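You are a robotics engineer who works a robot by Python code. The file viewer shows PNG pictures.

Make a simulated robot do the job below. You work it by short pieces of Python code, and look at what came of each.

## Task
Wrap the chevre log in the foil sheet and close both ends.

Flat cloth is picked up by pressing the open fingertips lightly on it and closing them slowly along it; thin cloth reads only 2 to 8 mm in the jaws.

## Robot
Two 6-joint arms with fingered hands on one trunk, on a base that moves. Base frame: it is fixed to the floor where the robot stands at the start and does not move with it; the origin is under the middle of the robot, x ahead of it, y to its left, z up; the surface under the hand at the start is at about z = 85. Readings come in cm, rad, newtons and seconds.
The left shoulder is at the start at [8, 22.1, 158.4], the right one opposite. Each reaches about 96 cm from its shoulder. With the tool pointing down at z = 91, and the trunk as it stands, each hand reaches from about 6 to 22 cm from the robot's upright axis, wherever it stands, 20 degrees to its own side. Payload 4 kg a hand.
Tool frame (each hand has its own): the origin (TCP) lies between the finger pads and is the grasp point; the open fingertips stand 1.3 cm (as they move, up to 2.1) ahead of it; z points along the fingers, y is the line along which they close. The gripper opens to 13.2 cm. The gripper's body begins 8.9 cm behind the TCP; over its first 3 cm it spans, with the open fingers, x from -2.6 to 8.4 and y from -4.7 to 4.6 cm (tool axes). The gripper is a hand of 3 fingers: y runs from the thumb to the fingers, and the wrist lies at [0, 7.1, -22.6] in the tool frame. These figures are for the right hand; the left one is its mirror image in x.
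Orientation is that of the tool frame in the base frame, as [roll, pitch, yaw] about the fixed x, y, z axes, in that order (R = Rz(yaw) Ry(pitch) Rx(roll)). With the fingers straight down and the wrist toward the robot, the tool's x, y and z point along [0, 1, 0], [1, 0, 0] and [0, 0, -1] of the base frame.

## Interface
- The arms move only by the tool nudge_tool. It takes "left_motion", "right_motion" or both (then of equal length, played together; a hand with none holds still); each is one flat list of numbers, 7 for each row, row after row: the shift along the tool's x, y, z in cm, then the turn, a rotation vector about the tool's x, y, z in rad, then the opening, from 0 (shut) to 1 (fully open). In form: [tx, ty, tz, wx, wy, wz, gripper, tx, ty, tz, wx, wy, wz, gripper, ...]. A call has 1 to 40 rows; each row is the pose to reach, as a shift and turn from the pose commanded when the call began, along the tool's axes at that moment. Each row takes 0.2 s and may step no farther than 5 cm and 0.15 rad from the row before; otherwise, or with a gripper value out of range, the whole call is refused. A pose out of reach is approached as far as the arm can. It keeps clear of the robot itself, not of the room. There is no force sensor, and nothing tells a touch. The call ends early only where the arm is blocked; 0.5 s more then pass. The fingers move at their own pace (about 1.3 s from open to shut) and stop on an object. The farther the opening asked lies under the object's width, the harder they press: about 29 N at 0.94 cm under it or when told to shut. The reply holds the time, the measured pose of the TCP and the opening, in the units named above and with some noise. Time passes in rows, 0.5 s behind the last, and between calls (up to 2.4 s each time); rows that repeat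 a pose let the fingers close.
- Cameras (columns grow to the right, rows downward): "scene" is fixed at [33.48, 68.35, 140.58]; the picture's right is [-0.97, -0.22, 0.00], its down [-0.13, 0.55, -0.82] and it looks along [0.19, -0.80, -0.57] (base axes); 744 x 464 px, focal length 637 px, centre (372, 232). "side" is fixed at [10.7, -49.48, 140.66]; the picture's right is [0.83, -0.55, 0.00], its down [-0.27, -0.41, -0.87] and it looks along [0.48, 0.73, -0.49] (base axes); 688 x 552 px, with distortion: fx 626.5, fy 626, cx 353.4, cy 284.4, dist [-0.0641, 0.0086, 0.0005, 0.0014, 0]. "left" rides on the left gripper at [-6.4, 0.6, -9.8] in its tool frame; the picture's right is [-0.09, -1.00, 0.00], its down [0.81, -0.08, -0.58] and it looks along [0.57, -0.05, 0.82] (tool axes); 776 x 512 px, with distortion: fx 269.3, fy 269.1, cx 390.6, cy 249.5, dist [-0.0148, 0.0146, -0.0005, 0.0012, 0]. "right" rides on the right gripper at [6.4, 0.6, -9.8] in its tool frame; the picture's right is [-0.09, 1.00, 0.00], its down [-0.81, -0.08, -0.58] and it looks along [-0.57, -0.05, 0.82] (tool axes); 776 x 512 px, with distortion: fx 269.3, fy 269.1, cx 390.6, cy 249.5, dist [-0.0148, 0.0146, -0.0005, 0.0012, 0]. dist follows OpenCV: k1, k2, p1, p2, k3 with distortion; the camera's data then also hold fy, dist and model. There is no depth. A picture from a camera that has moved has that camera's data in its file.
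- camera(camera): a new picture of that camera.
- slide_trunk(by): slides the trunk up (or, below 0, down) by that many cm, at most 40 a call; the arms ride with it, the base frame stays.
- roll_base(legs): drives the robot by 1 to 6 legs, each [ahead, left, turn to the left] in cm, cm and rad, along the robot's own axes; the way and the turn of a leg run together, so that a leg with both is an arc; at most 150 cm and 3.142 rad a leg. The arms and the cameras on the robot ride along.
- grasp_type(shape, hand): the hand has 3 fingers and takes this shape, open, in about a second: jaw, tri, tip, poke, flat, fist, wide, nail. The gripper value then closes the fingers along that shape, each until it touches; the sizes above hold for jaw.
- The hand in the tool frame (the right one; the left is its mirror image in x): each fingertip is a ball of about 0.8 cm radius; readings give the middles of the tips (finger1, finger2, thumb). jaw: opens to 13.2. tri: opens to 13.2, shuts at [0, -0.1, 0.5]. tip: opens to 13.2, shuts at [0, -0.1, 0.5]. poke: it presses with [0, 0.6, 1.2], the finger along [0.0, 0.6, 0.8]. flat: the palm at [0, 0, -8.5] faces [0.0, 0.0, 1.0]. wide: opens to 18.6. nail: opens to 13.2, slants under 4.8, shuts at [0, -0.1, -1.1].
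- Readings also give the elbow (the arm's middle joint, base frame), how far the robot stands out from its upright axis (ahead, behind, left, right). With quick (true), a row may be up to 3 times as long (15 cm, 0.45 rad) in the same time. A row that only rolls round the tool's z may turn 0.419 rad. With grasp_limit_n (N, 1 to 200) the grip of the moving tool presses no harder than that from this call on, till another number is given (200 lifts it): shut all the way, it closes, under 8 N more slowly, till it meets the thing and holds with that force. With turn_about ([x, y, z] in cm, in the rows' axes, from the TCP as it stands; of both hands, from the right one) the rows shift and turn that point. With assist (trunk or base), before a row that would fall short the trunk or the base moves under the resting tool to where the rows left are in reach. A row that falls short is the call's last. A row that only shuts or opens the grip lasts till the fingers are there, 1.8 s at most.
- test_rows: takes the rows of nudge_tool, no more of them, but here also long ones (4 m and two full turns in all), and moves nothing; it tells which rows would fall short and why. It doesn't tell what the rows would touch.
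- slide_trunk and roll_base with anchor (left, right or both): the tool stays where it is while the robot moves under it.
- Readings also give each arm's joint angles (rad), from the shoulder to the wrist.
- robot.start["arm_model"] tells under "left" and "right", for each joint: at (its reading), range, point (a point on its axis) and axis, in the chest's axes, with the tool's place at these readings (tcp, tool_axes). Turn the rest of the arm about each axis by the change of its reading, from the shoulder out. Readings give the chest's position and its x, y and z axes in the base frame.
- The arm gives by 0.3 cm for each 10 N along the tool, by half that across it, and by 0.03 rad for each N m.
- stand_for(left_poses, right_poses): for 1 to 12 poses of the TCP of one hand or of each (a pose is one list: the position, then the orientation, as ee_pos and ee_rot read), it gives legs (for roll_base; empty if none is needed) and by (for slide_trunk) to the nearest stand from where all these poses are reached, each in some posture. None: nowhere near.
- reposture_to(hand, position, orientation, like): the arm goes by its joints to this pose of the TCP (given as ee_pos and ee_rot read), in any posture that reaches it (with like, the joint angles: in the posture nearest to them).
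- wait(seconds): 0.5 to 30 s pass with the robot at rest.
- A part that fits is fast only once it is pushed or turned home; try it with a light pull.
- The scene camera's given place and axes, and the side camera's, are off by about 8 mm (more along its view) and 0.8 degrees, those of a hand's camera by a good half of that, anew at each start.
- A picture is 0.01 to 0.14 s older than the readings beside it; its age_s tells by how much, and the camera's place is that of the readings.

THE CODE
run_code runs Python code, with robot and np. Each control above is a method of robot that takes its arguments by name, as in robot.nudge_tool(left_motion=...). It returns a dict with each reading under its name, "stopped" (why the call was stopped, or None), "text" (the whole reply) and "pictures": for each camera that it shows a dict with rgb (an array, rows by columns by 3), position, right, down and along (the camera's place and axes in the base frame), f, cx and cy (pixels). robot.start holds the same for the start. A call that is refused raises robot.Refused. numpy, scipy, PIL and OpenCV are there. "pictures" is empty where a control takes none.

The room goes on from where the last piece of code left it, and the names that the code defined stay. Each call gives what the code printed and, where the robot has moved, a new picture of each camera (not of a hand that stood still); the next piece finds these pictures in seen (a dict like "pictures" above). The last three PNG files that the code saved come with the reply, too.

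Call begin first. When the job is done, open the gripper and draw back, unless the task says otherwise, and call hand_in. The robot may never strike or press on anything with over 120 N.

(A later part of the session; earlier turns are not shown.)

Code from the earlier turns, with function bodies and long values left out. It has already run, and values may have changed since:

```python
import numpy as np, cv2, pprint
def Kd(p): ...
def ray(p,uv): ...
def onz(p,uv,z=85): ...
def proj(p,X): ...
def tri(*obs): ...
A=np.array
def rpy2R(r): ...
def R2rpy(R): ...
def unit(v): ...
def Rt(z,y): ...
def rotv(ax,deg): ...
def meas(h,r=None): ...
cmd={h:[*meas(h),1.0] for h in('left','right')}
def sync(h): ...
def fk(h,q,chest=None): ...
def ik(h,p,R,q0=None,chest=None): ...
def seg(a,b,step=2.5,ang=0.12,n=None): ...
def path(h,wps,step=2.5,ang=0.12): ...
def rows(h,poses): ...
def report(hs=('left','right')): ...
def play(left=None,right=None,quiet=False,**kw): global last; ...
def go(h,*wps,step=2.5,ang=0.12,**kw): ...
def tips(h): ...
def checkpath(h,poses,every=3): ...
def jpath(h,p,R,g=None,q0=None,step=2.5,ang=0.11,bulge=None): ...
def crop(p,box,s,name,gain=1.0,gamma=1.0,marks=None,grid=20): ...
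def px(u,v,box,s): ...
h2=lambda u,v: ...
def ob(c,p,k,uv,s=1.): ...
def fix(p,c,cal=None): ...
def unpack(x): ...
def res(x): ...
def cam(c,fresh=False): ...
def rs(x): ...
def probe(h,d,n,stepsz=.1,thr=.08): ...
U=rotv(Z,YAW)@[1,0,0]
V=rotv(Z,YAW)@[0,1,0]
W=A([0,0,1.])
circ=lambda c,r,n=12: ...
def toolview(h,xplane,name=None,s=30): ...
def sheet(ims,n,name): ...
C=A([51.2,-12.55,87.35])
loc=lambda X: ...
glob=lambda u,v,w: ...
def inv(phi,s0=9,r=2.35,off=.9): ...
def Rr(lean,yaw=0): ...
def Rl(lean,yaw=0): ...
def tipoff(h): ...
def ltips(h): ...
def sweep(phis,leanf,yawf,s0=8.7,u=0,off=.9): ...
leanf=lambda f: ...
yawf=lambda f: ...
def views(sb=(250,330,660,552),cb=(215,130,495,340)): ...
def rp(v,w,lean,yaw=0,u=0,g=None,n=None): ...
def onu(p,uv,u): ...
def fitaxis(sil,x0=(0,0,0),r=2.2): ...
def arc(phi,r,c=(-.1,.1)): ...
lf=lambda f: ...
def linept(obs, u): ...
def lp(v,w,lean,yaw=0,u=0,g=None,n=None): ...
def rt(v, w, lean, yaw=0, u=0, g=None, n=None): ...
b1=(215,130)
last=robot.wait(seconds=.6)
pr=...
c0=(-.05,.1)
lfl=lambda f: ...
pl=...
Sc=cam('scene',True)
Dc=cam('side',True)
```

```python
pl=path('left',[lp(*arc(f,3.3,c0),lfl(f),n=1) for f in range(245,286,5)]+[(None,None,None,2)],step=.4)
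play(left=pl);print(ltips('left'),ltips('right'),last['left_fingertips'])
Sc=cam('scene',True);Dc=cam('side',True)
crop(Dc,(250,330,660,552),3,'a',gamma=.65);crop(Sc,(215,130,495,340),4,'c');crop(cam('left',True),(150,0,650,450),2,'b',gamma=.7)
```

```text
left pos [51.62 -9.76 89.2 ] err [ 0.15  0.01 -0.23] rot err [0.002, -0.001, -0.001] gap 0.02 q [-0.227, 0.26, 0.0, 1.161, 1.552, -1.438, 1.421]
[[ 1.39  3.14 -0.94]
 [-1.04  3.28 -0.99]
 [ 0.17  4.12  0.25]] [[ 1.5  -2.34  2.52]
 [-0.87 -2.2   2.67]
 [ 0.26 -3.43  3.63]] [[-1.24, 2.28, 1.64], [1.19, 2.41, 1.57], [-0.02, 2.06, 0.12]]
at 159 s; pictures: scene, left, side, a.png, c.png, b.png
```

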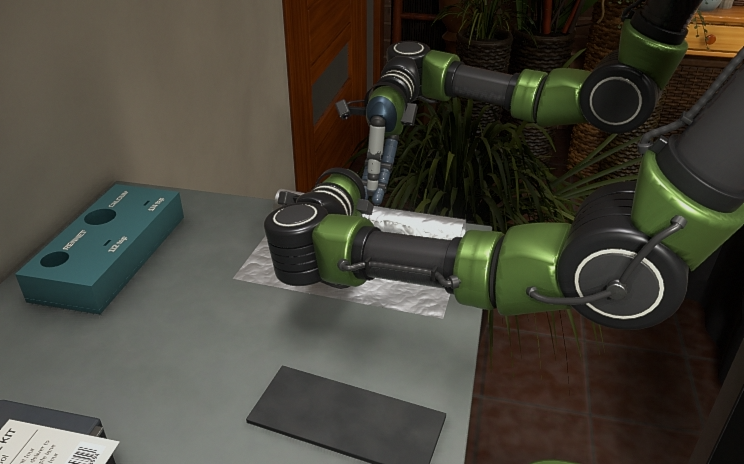

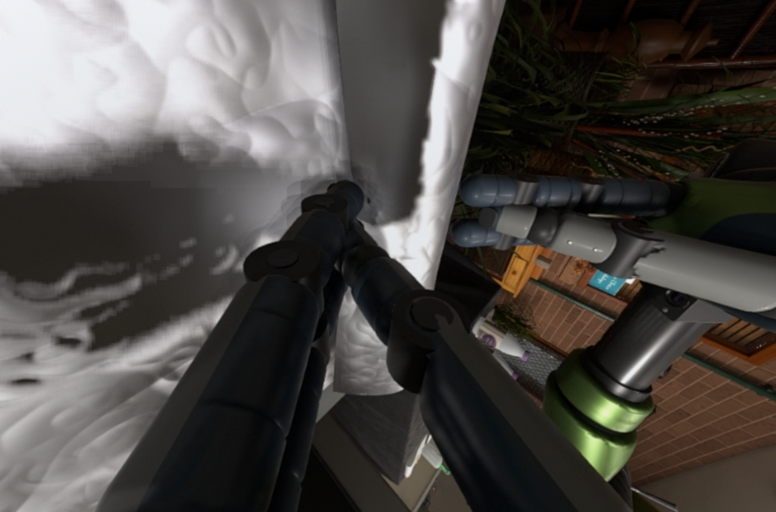

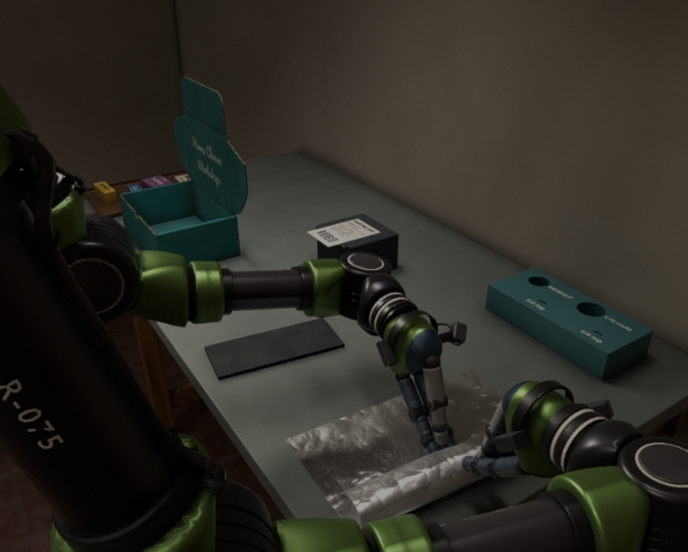

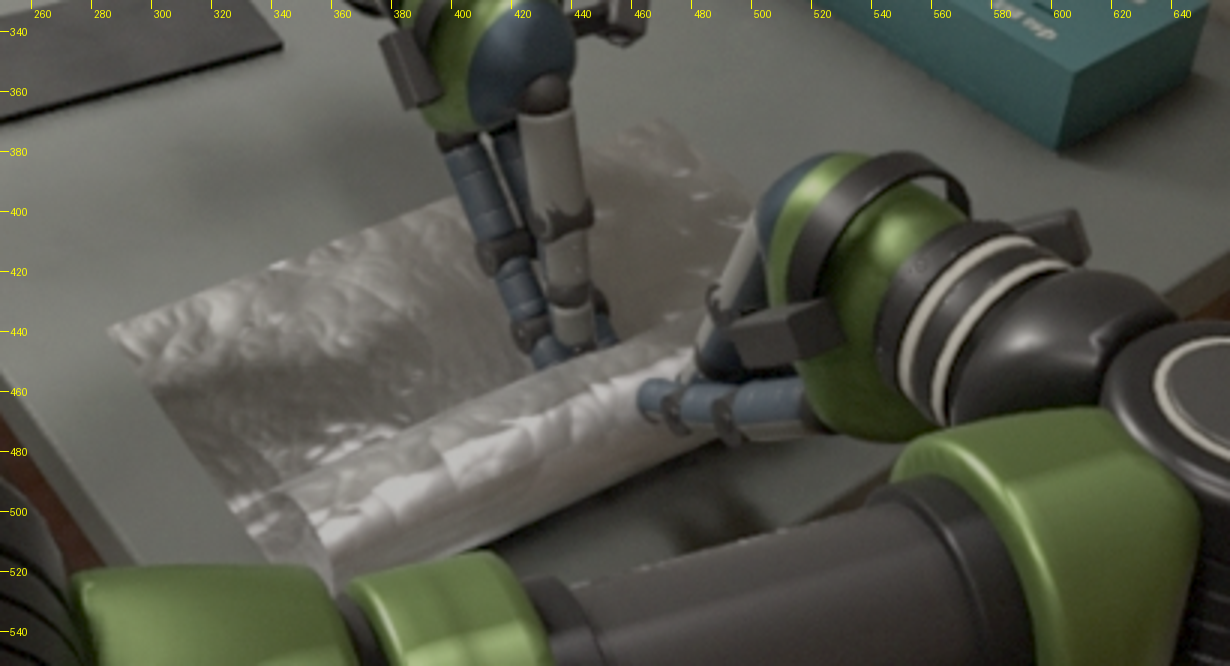

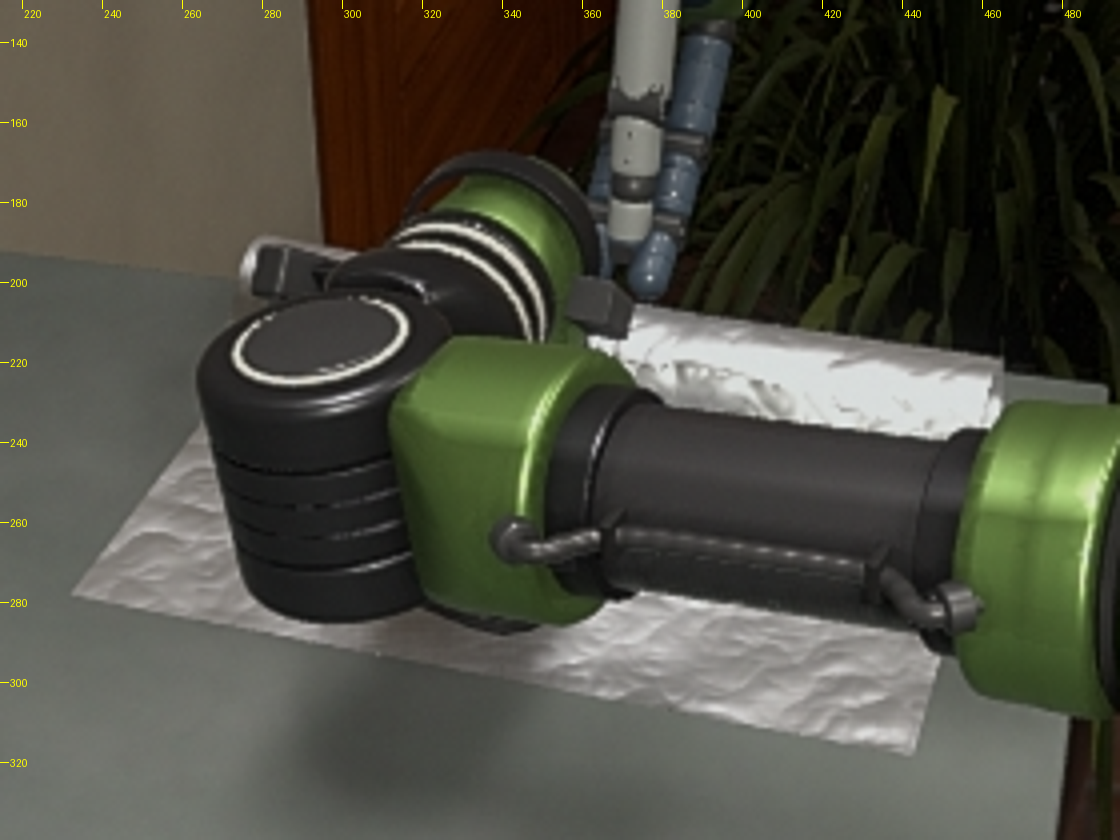

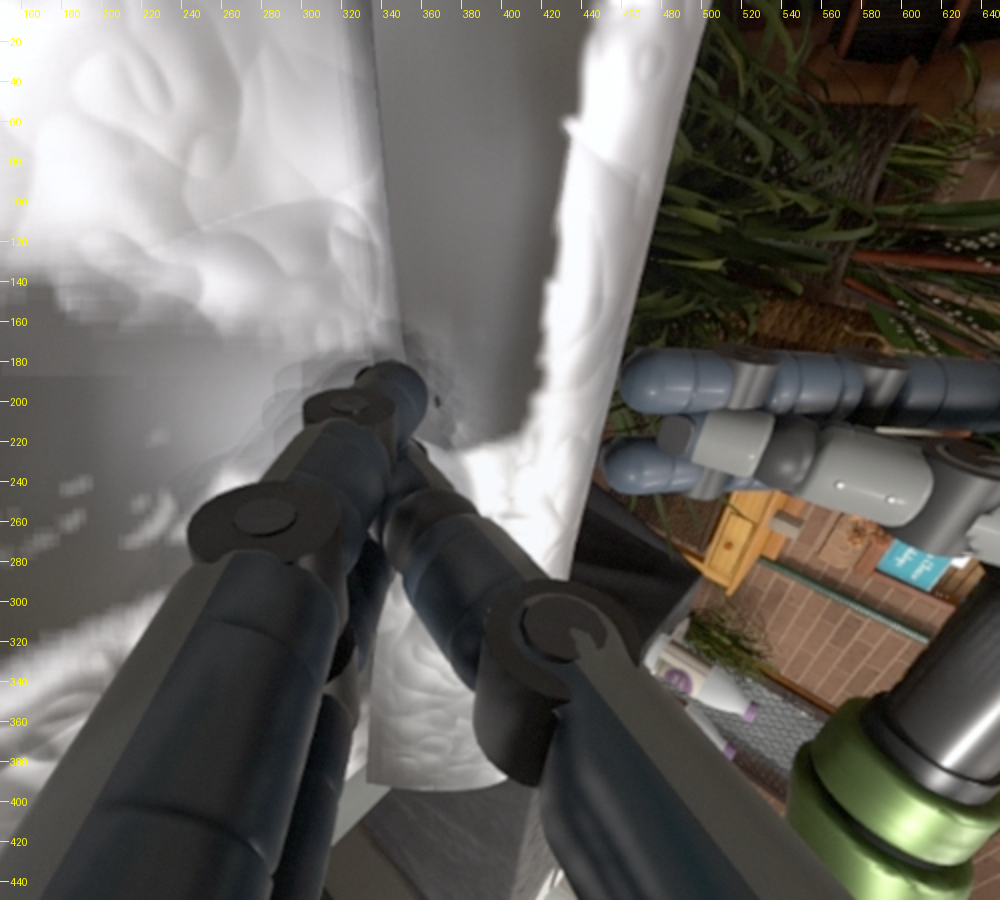

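```python
rr=2.42
def rollstep(ths,cv0,f0=137,rR=3.1,fL=280,rL=3.4,leanR=(45,32),th1=75):
    pr=[];pl=[]
    for th in ths:
        c=(cv0+rr*np.radians(th),.1)
        pr.append(rp(*arc(f0+th,rR,c),np.interp(th,[0,th1],leanR),u=.3,n=1));pl.append(lp(*arc(fL,rL,c),48,n=1))
    return path('left',pl+[(None,None,None,2)]),path('right',pr+[(None,None,None,2)])
pl,pr=rollstep(range(0,41,4),-.05)
play(left=pl,right=pr);print(ltips('left'),ltips('right'),last['right_fingertips'])
Sc=cam('scene',True);Dc=cam('side',True)
crop(Dc,(250,330,660,552),3,'a',gamma=.65);crop(Sc,(215,130,495,340),4,'c')
```

```text
left pos [51.88 -7.87 89.41] err [ 0.23  0.05 -0.29] rot err [0.003, -0.001, -0.001] gap 0.02 q [-0.187, 0.257, 0.0, 1.173, 1.545, -1.478, 1.428]
right pos [ 51.9  -10.21  93.55] err [0.17 0.03 0.22] rot err [0.005, 0.001, -0.004] gap 0.0 q [0.178, 0.108, 0.0, 1.585, 1.377, -1.669, 1.674]
[[ 1.46  5.04 -0.73]
 [-0.97  5.18 -0.78]
 [ 0.24  6.02  0.45]] [[ 1.66  1.59  3.52]
 [-0.73  1.7   3.53]
 [ 0.4   0.59  4.63]] [[1.2, 2.29, 1.6], [-1.19, 2.21, 1.66], [-0.06, 2.39, 0.11]]
at 162 s; pictures: scene, right, left, side, a.png, c.png
```

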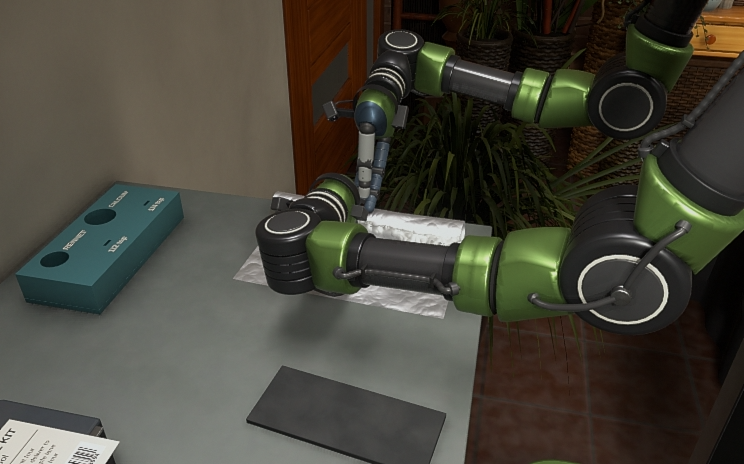

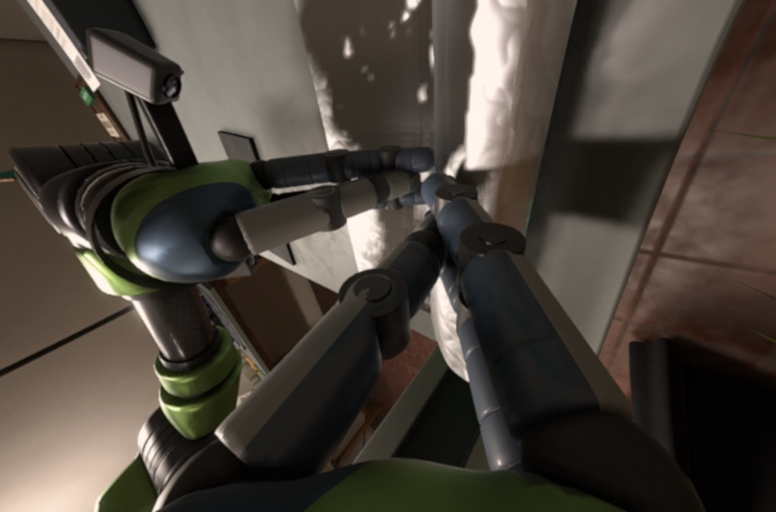

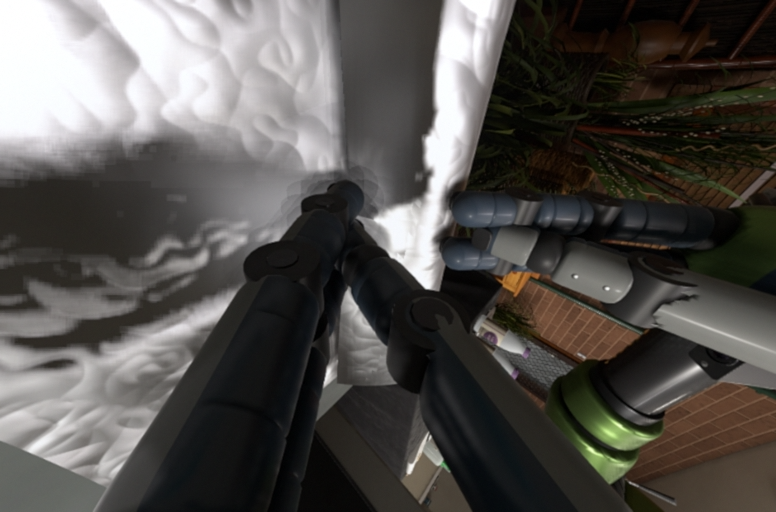

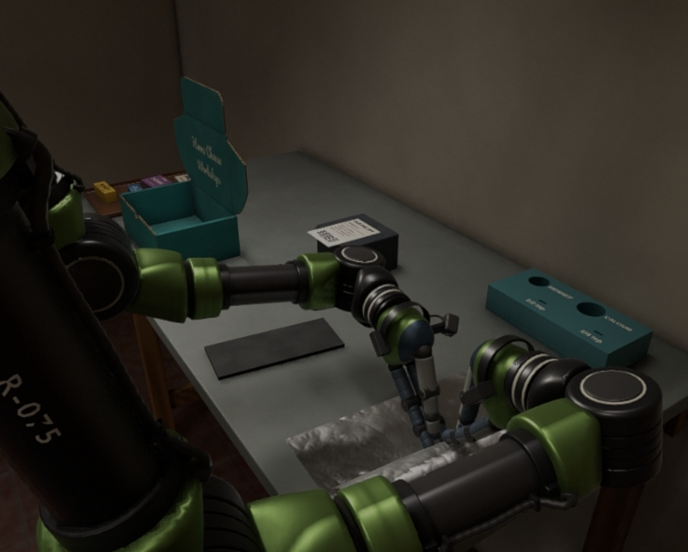

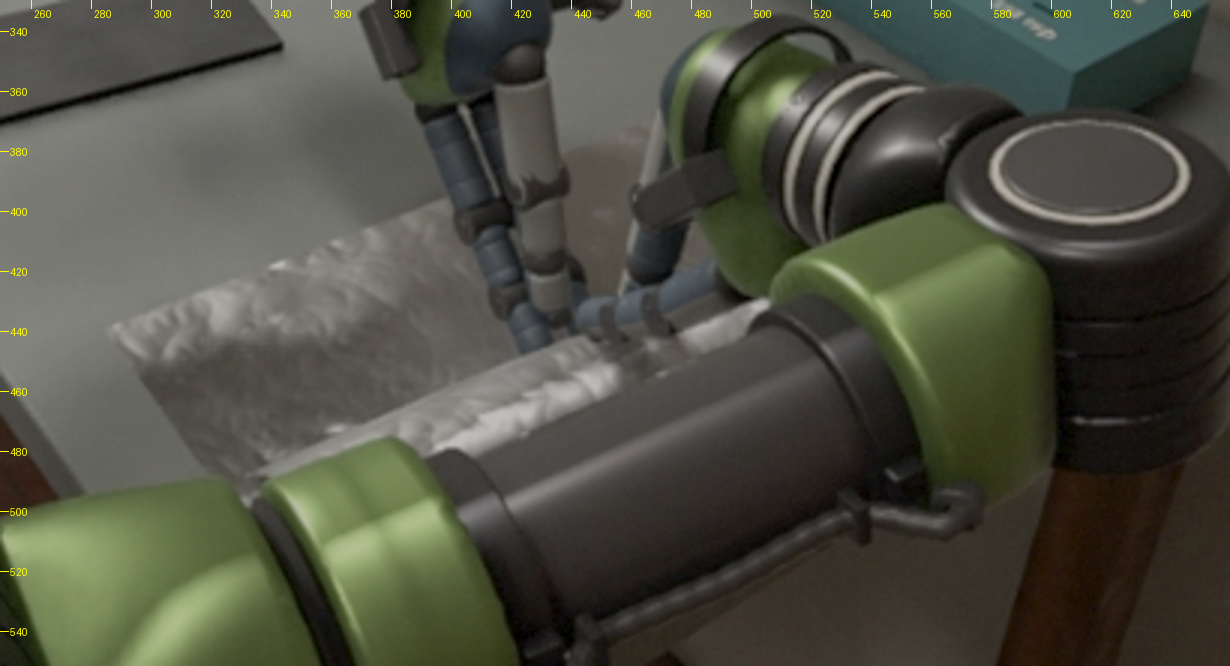

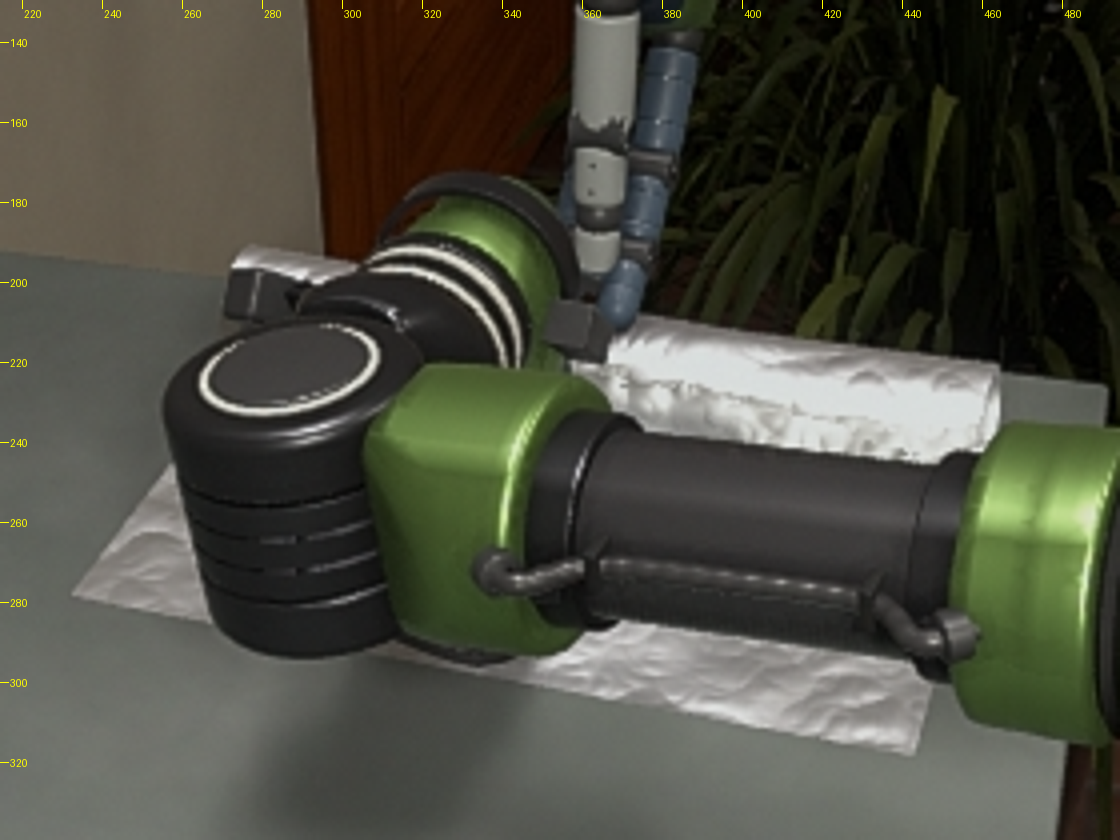

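```python
pl,pr=rollstep(range(44,77,4),-.05,rR=3.05,fL=275,rL=3.5)
play(left=pl,right=pr);print(ltips('left'),ltips('right'),last['right_fingertips'])
Sc=cam('scene',True);Dc=cam('side',True)
crop(cam('left',True),(150,0,650,450),2,'b',gamma=.7);crop(Sc,(215,130,495,340),4,'c')
```

```text
left pos [52.01 -6.29 89.85] err [ 0.19 -0.02 -0.13] rot err [0.003, -0.001, -0.001] gap 0.02 q [-0.152, 0.25, 0.0, 1.194, 1.539, -1.511, 1.442]
right pos [52.04 -6.6  92.82] err [-0.04  0.03  0.14] rot err [0.004, -0.0, -0.005] gap 0.0 q [0.056, 0.105, 0.0, 1.625, 1.258, -1.576, 1.735]
[[ 1.44  6.62 -0.29]
 [-0.99  6.77 -0.34]
 [ 0.22  7.6   0.89]] [[ 1.45  4.91  2.9 ]
 [-0.94  5.03  2.89]
 [ 0.19  4.04  4.1 ]] [[1.2, 2.29, 1.6], [-1.19, 2.21, 1.66], [-0.06, 2.39, 0.11]]
at 164 s; pictures: scene, right, left, side, b.png, c.png
```

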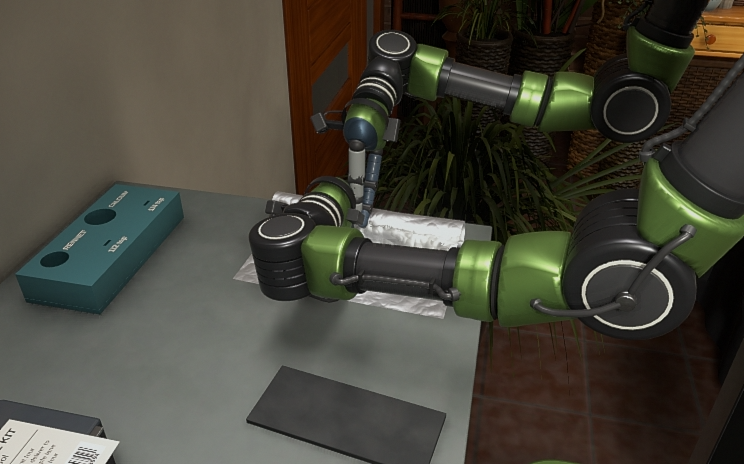

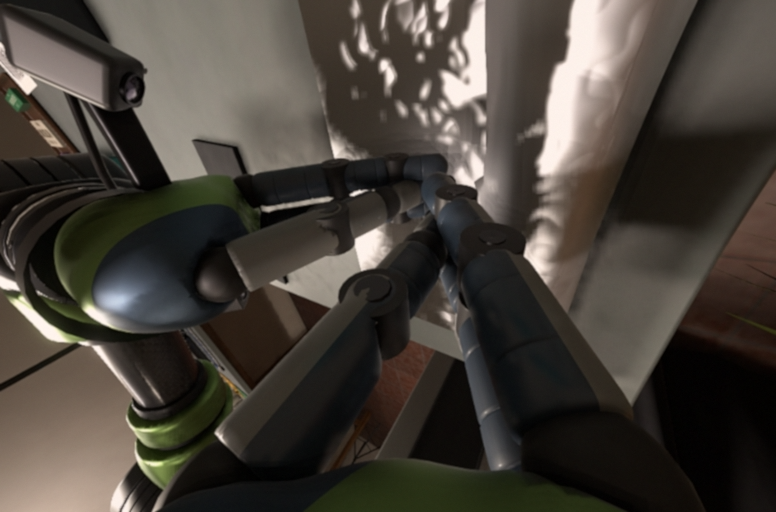

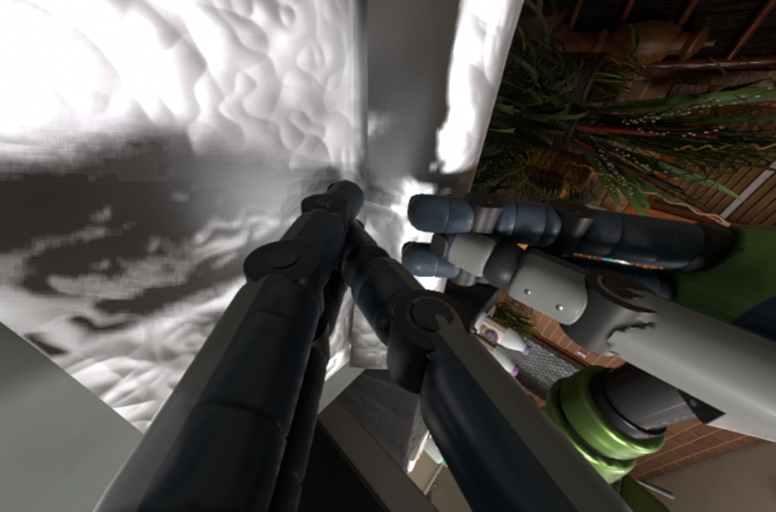

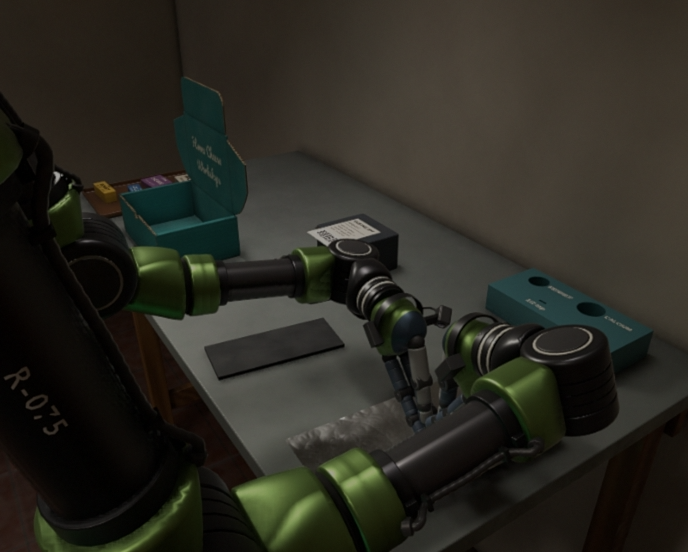

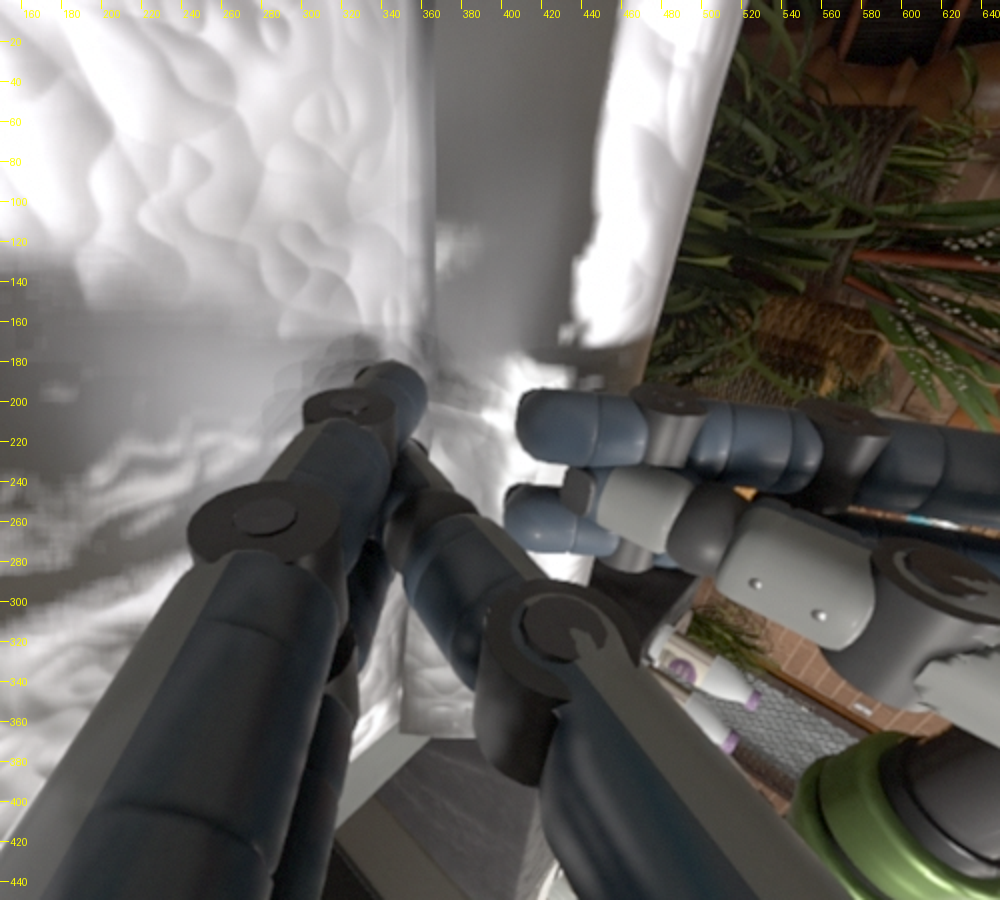

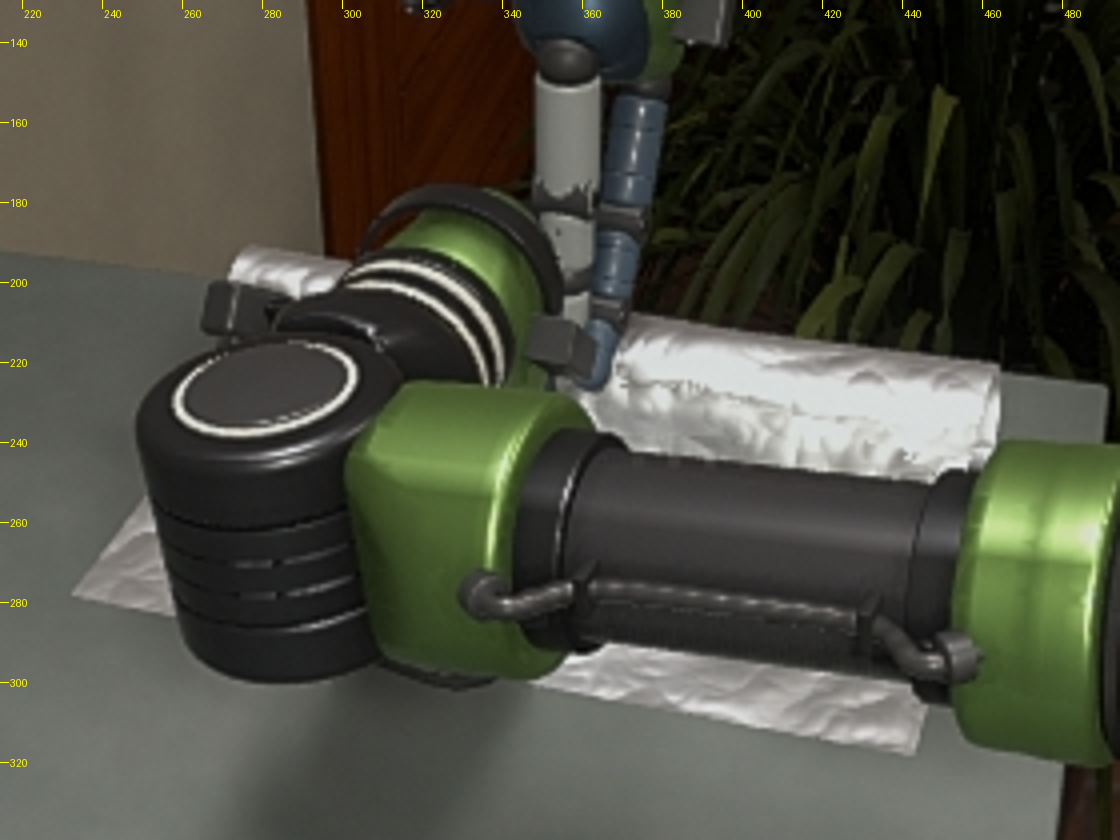

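```python
pr=path('right',[rp(3.5,6,32,u=.3),rp(-8,9,25,u=12)],step=1.5,ang=.1)
pl=path('left',[lp(9,1.5,48),lp(22,16,15)],step=1.5,ang=.1)
checkpath('right',pr,5);checkpath('left',pl,5)
play(left=pl,right=pr)
Sc=cam('scene',True);Dc=cam('side',True)
crop(Dc,(250,330,660,552),3,'a',gamma=.65);crop(Sc,(215,130,495,340),4,'c')
```

```text
0 [52.04 -7.07 93.8 ] [ 0.07  0.12  0.    1.63  1.26 -1.6   1.75] 0.0
5 [ 54.83 -11.29  96.8 ] [ 0.14  0.22  0.    1.61  1.24 -1.7   1.8 ] 0.0
10 [ 59.63 -16.87  98.09] [ 0.22  0.38  0.    1.45  1.2  -1.78  1.76] 0.0
13 [ 62.51 -20.21  98.86] [ 0.26  0.48  0.    1.32  1.17 -1.81  1.72] 0.0
0 [51.93 -5.1  90.83] [-0.13  0.25  0.    1.21  1.54 -1.54  1.47] 0.0
5 [52.39 -0.4  95.95] [-0.07  0.23  0.    1.5   1.37 -1.63  1.72] 0.0
10 [ 52.82   4.01 101.28] [-0.05  0.27  0.    1.71  1.19 -1.78  1.93] 0.0
14 [ 53.17   7.53 105.55] [-0.04  0.34  0.    1.82  1.07 -1.94  2.05] 0.0
left pos [ 53.2    7.5  105.47] err [ 0.03 -0.03 -0.08] rot err [0.002, -0.004, 0.004] gap 0.02 q [-0.042, 0.332, 0.0, 1.847, 1.068, -1.941, 2.061]
right pos [ 62.57 -20.13  99.03] err [0.06 0.08 0.17] rot err [0.006, -0.001, -0.003] gap 0.0 q [0.26, 0.471, 0.0, 1.349, 1.182, -1.815, 1.737]
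at 168 s; pictures: scene, right, left, side, a.png, c.png
```

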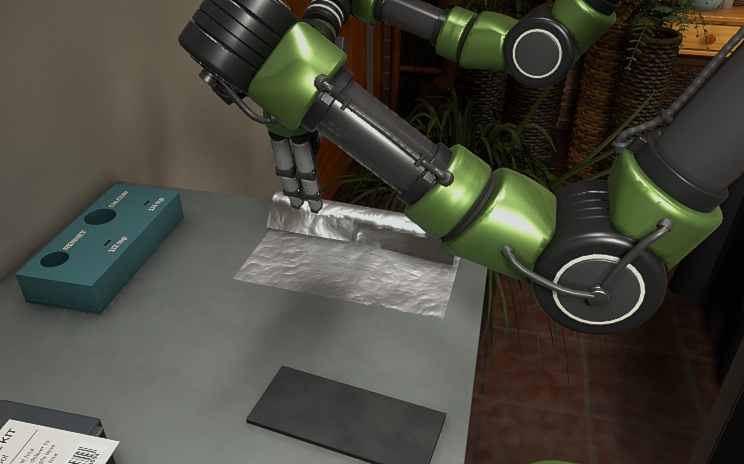

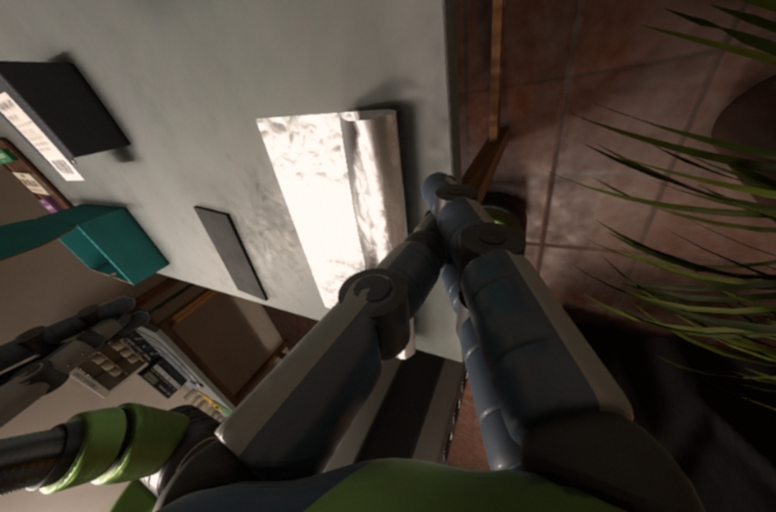

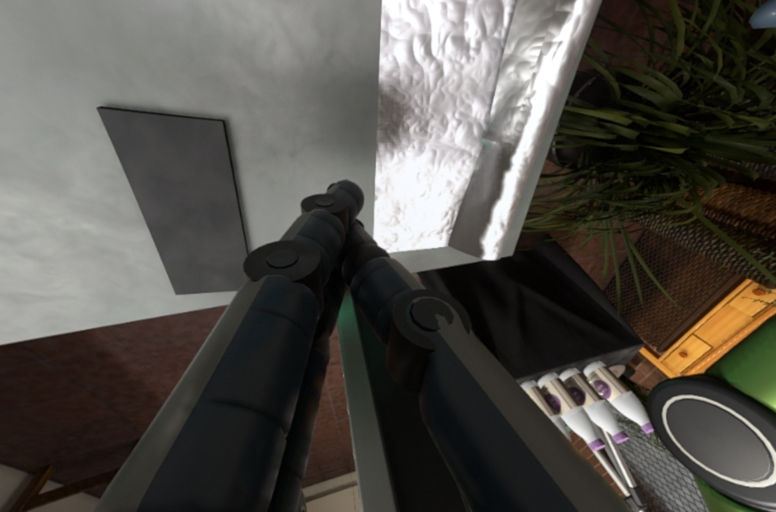

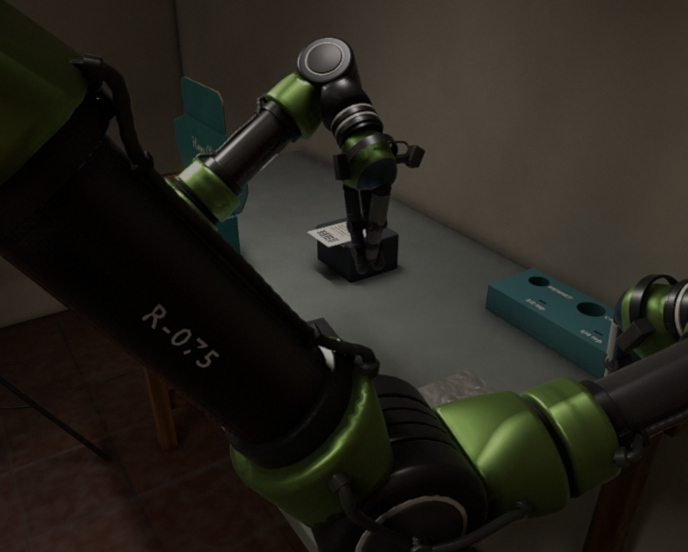

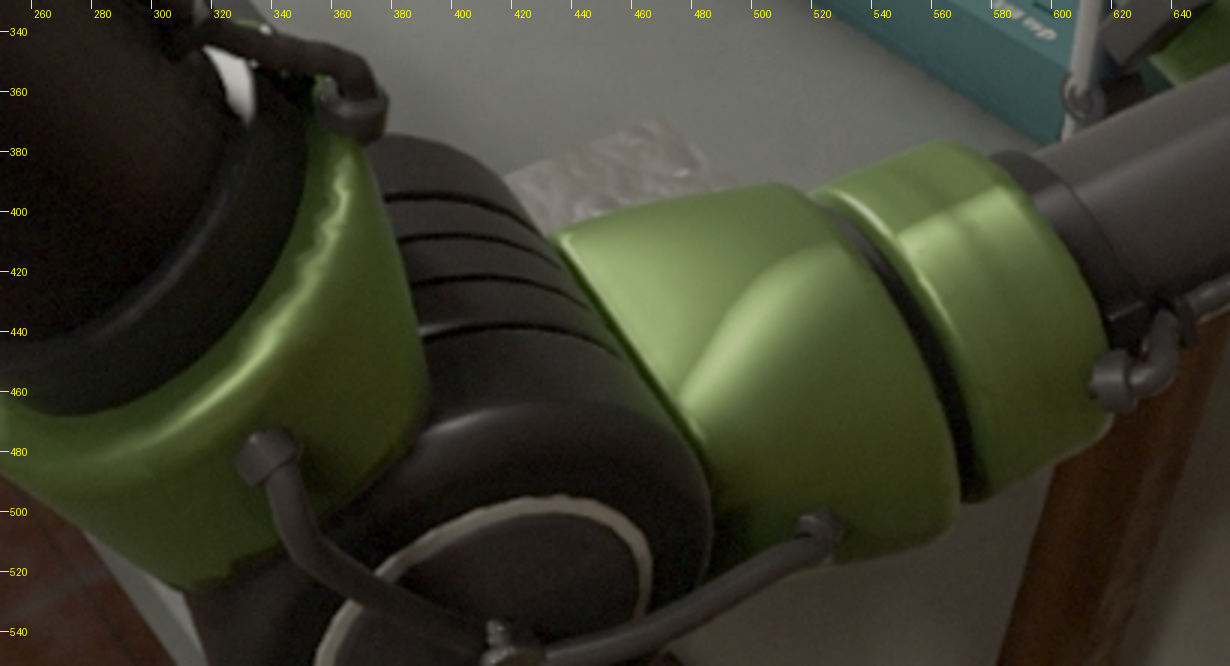

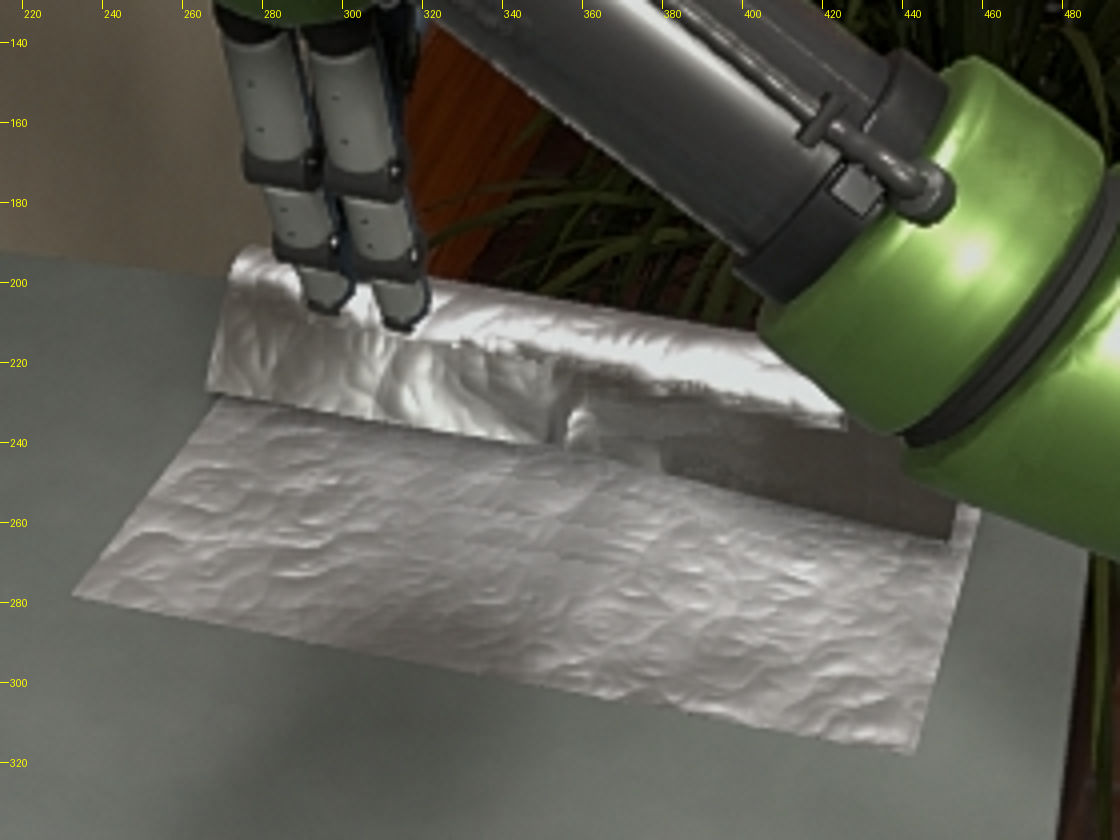

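```python
Lc=cam('left');Rc=cam('right')
print('edge',A([loc(onz(Sc,px(*uv,b1,4),85.3)) for uv in[(207,390),(400,422),(545,444),(660,472),(800,508),(950,542)]]))
print('edge L',A([loc(onz(Lc,uv,85.3)) for uv in[(448,245),(467,190),(482,140),(500,70),(515,5)]]))
X,e=tri((Sc,px(950,542,b1,4)),(Lc,(448,245)));print(loc(X),e)
crop(Rc,(240,80,440,200),6,'a',gamma=1.0)
crop(Lc,(360,0,620,290),4,'b')
```

```text
edge [[ 15.34   4.    -2.05]
 [  7.35   3.71  -2.05]
 [  1.57   3.37  -2.05]
 [ -3.12   3.76  -2.05]
 [ -8.66   4.33  -2.05]
 [-14.32   4.64  -2.05]]
edge L [[-14.72   4.79  -2.05]
 [ -6.2    4.11  -2.05]
 [ -0.05   3.92  -2.05]
 [  6.73   4.07  -2.05]
 [ 11.56   4.38  -2.05]]
[-14.41   5.08  -1.67] [0.04, 0.04]
at 168 s; pictures: a.png, b.png
```

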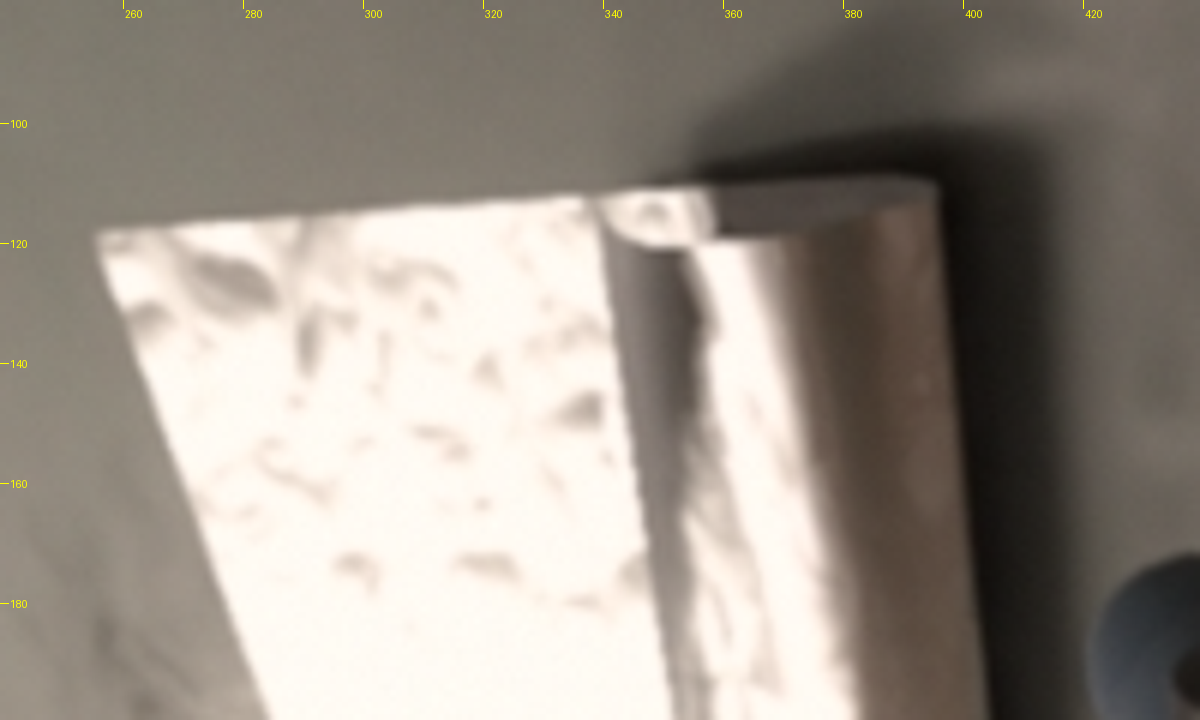

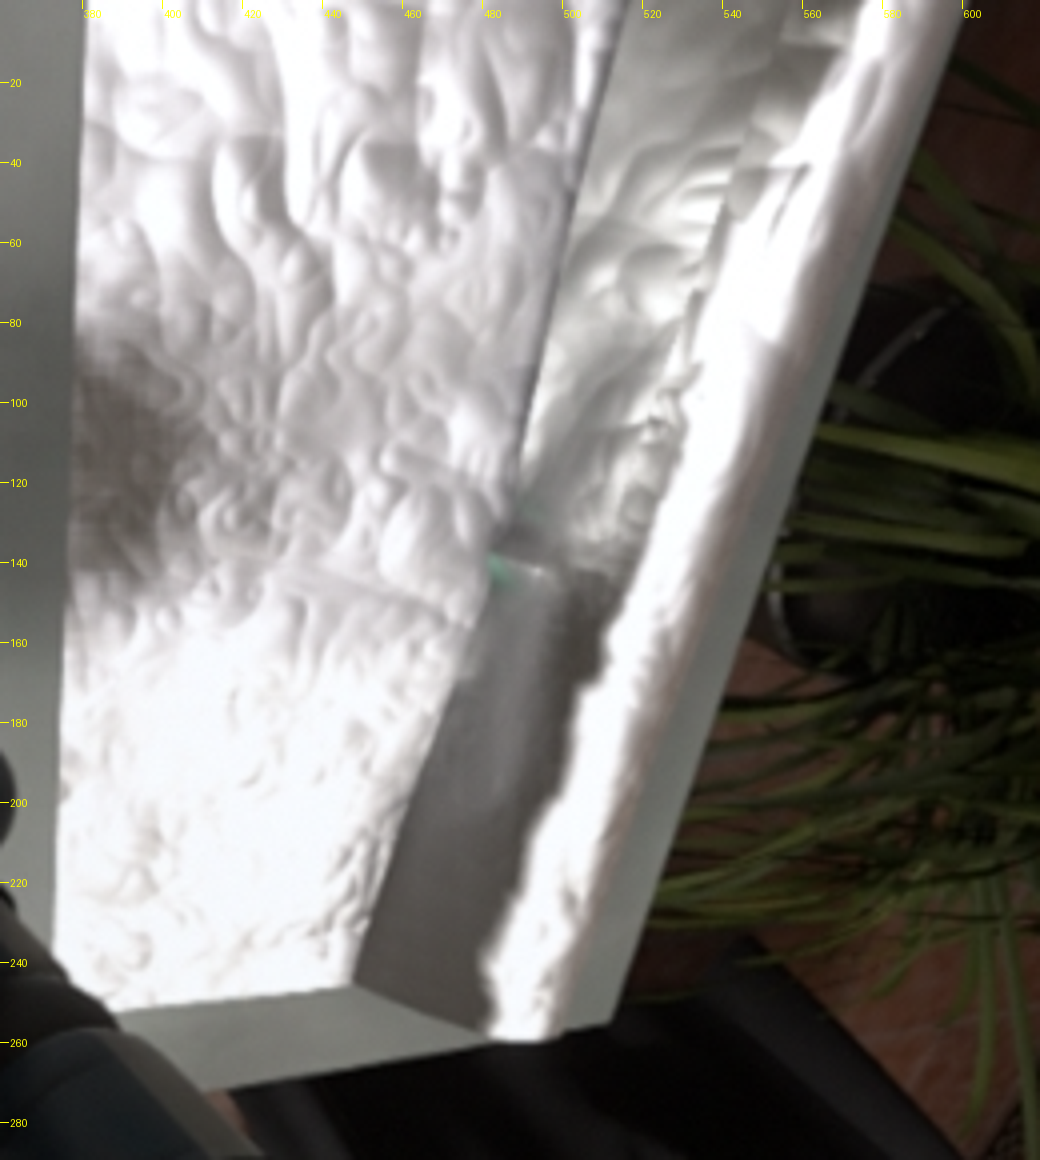

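```python
def tangent(p,uv):
    # line in the (v,w) plane that the ray grazes: normal n, offset d
    o,r=ray(p,uv);n=unit(np.cross(r,U));n2=A([n@V,n@W]);return n2,n@(o-C),loc(o+r*((C-o)@n*0+np.linalg.lstsq(np.stack([r,-U],1),C-o,rcond=None)[0][0]))[0]
for p,uv in[(Rc,(397,125)),(Rc,(404,195)),(Lc,px(640,900,(360,0),4)),(Lc,px(755,500,(360,0),4)),(Lc,px(900,150,(360,0),4)),(Sc,px(600,308,b1,4))]: print(*tangent(p,uv))
pr=path('right',[rp(-17,6,40,-8,u=4),rp(-17,-1,57,-10,u=0)],step=2,ang=.1);checkpath('right',pr,5)
play(right=pr)
last=robot.grasp_type(shape='jaw',hand='left');cmd['left'][2]=1
def lt(v,w,lean,yaw=0,u=0,g=None,n=None):
    R=Rl(lean,yaw);return (glob(u,v,w)-R@A([0,0,.5]),R,g,n)
pl=path('left',[lt(1.3,9,-20,g=.6)],step=2,ang=.1);checkpath('left',pl,4)
play(left=pl)
Sc=cam('scene',True);Dc=cam('side',True)
crop(Dc,(250,330,660,552),3,'a',gamma=.65);crop(Sc,(215,130,495,340),4,'c')
```

```text
[-0.9  -0.43] 1.3724299682030736 14.075865915050874
[-0.91 -0.42] 1.5460545303297568 8.038605890292159
[-0.7   0.72] 3.037075722609398 -9.225240526397355
[-0.72  0.69] 1.816332471028396 2.4977751062582305
[-0.72  0.69] 1.8801364993911704 9.733549439634068
[-0.55  0.84] 1.8746535580564085 0.8163372939274067
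0 [ 61.25 -21.48  98.48] [ 0.3   0.45  0.    1.35  1.21 -1.82  1.71] 0.0
5 [ 54.96 -27.84  96.55] [ 0.52  0.31  0.    1.4   1.39 -1.9   1.65] 0.0
10 [ 50.36 -29.46  90.64] [ 0.67  0.27  0.    1.11  1.56 -1.98  1.39] 0.0
11 [ 49.52 -29.55  89.26] [ 0.69  0.29  0.    1.01  1.58 -2.01  1.32] 0.0
right pos [ 49.43 -29.34  89.24] err [-0.09  0.21 -0.02] rot err [0.01, -0.001, -0.005] gap 0.0 q [0.695, 0.267, 0.0, 1.037, 1.592, -2.007, 1.335]
0 [ 53.     5.81 104.75] [-0.1   0.34  0.    1.82  0.99 -1.92  2.06] 0.0
4 [ 52.32  -1.09 101.58] [-0.35  0.36  0.    1.75  0.69 -1.84  2.11] 0.0
8 [51.65 -7.98 98.41] [-0.57  0.45  0.    1.54  0.41 -1.75  2.17] 0.0
10 [ 51.31 -11.43  96.82] [-0.67  0.52  0.    1.38  0.3  -1.7   2.21] 0.0
left pos [ 51.34 -11.41  96.52] err [ 0.03  0.02 -0.3 ] rot err [-0.0, 0.001, 0.001] gap 7.76 q [-0.675, 0.508, 0.0, 1.403, 0.293, -1.707, 2.22]
at 174 s; pictures: scene, right, left, side, a.png, c.png
```

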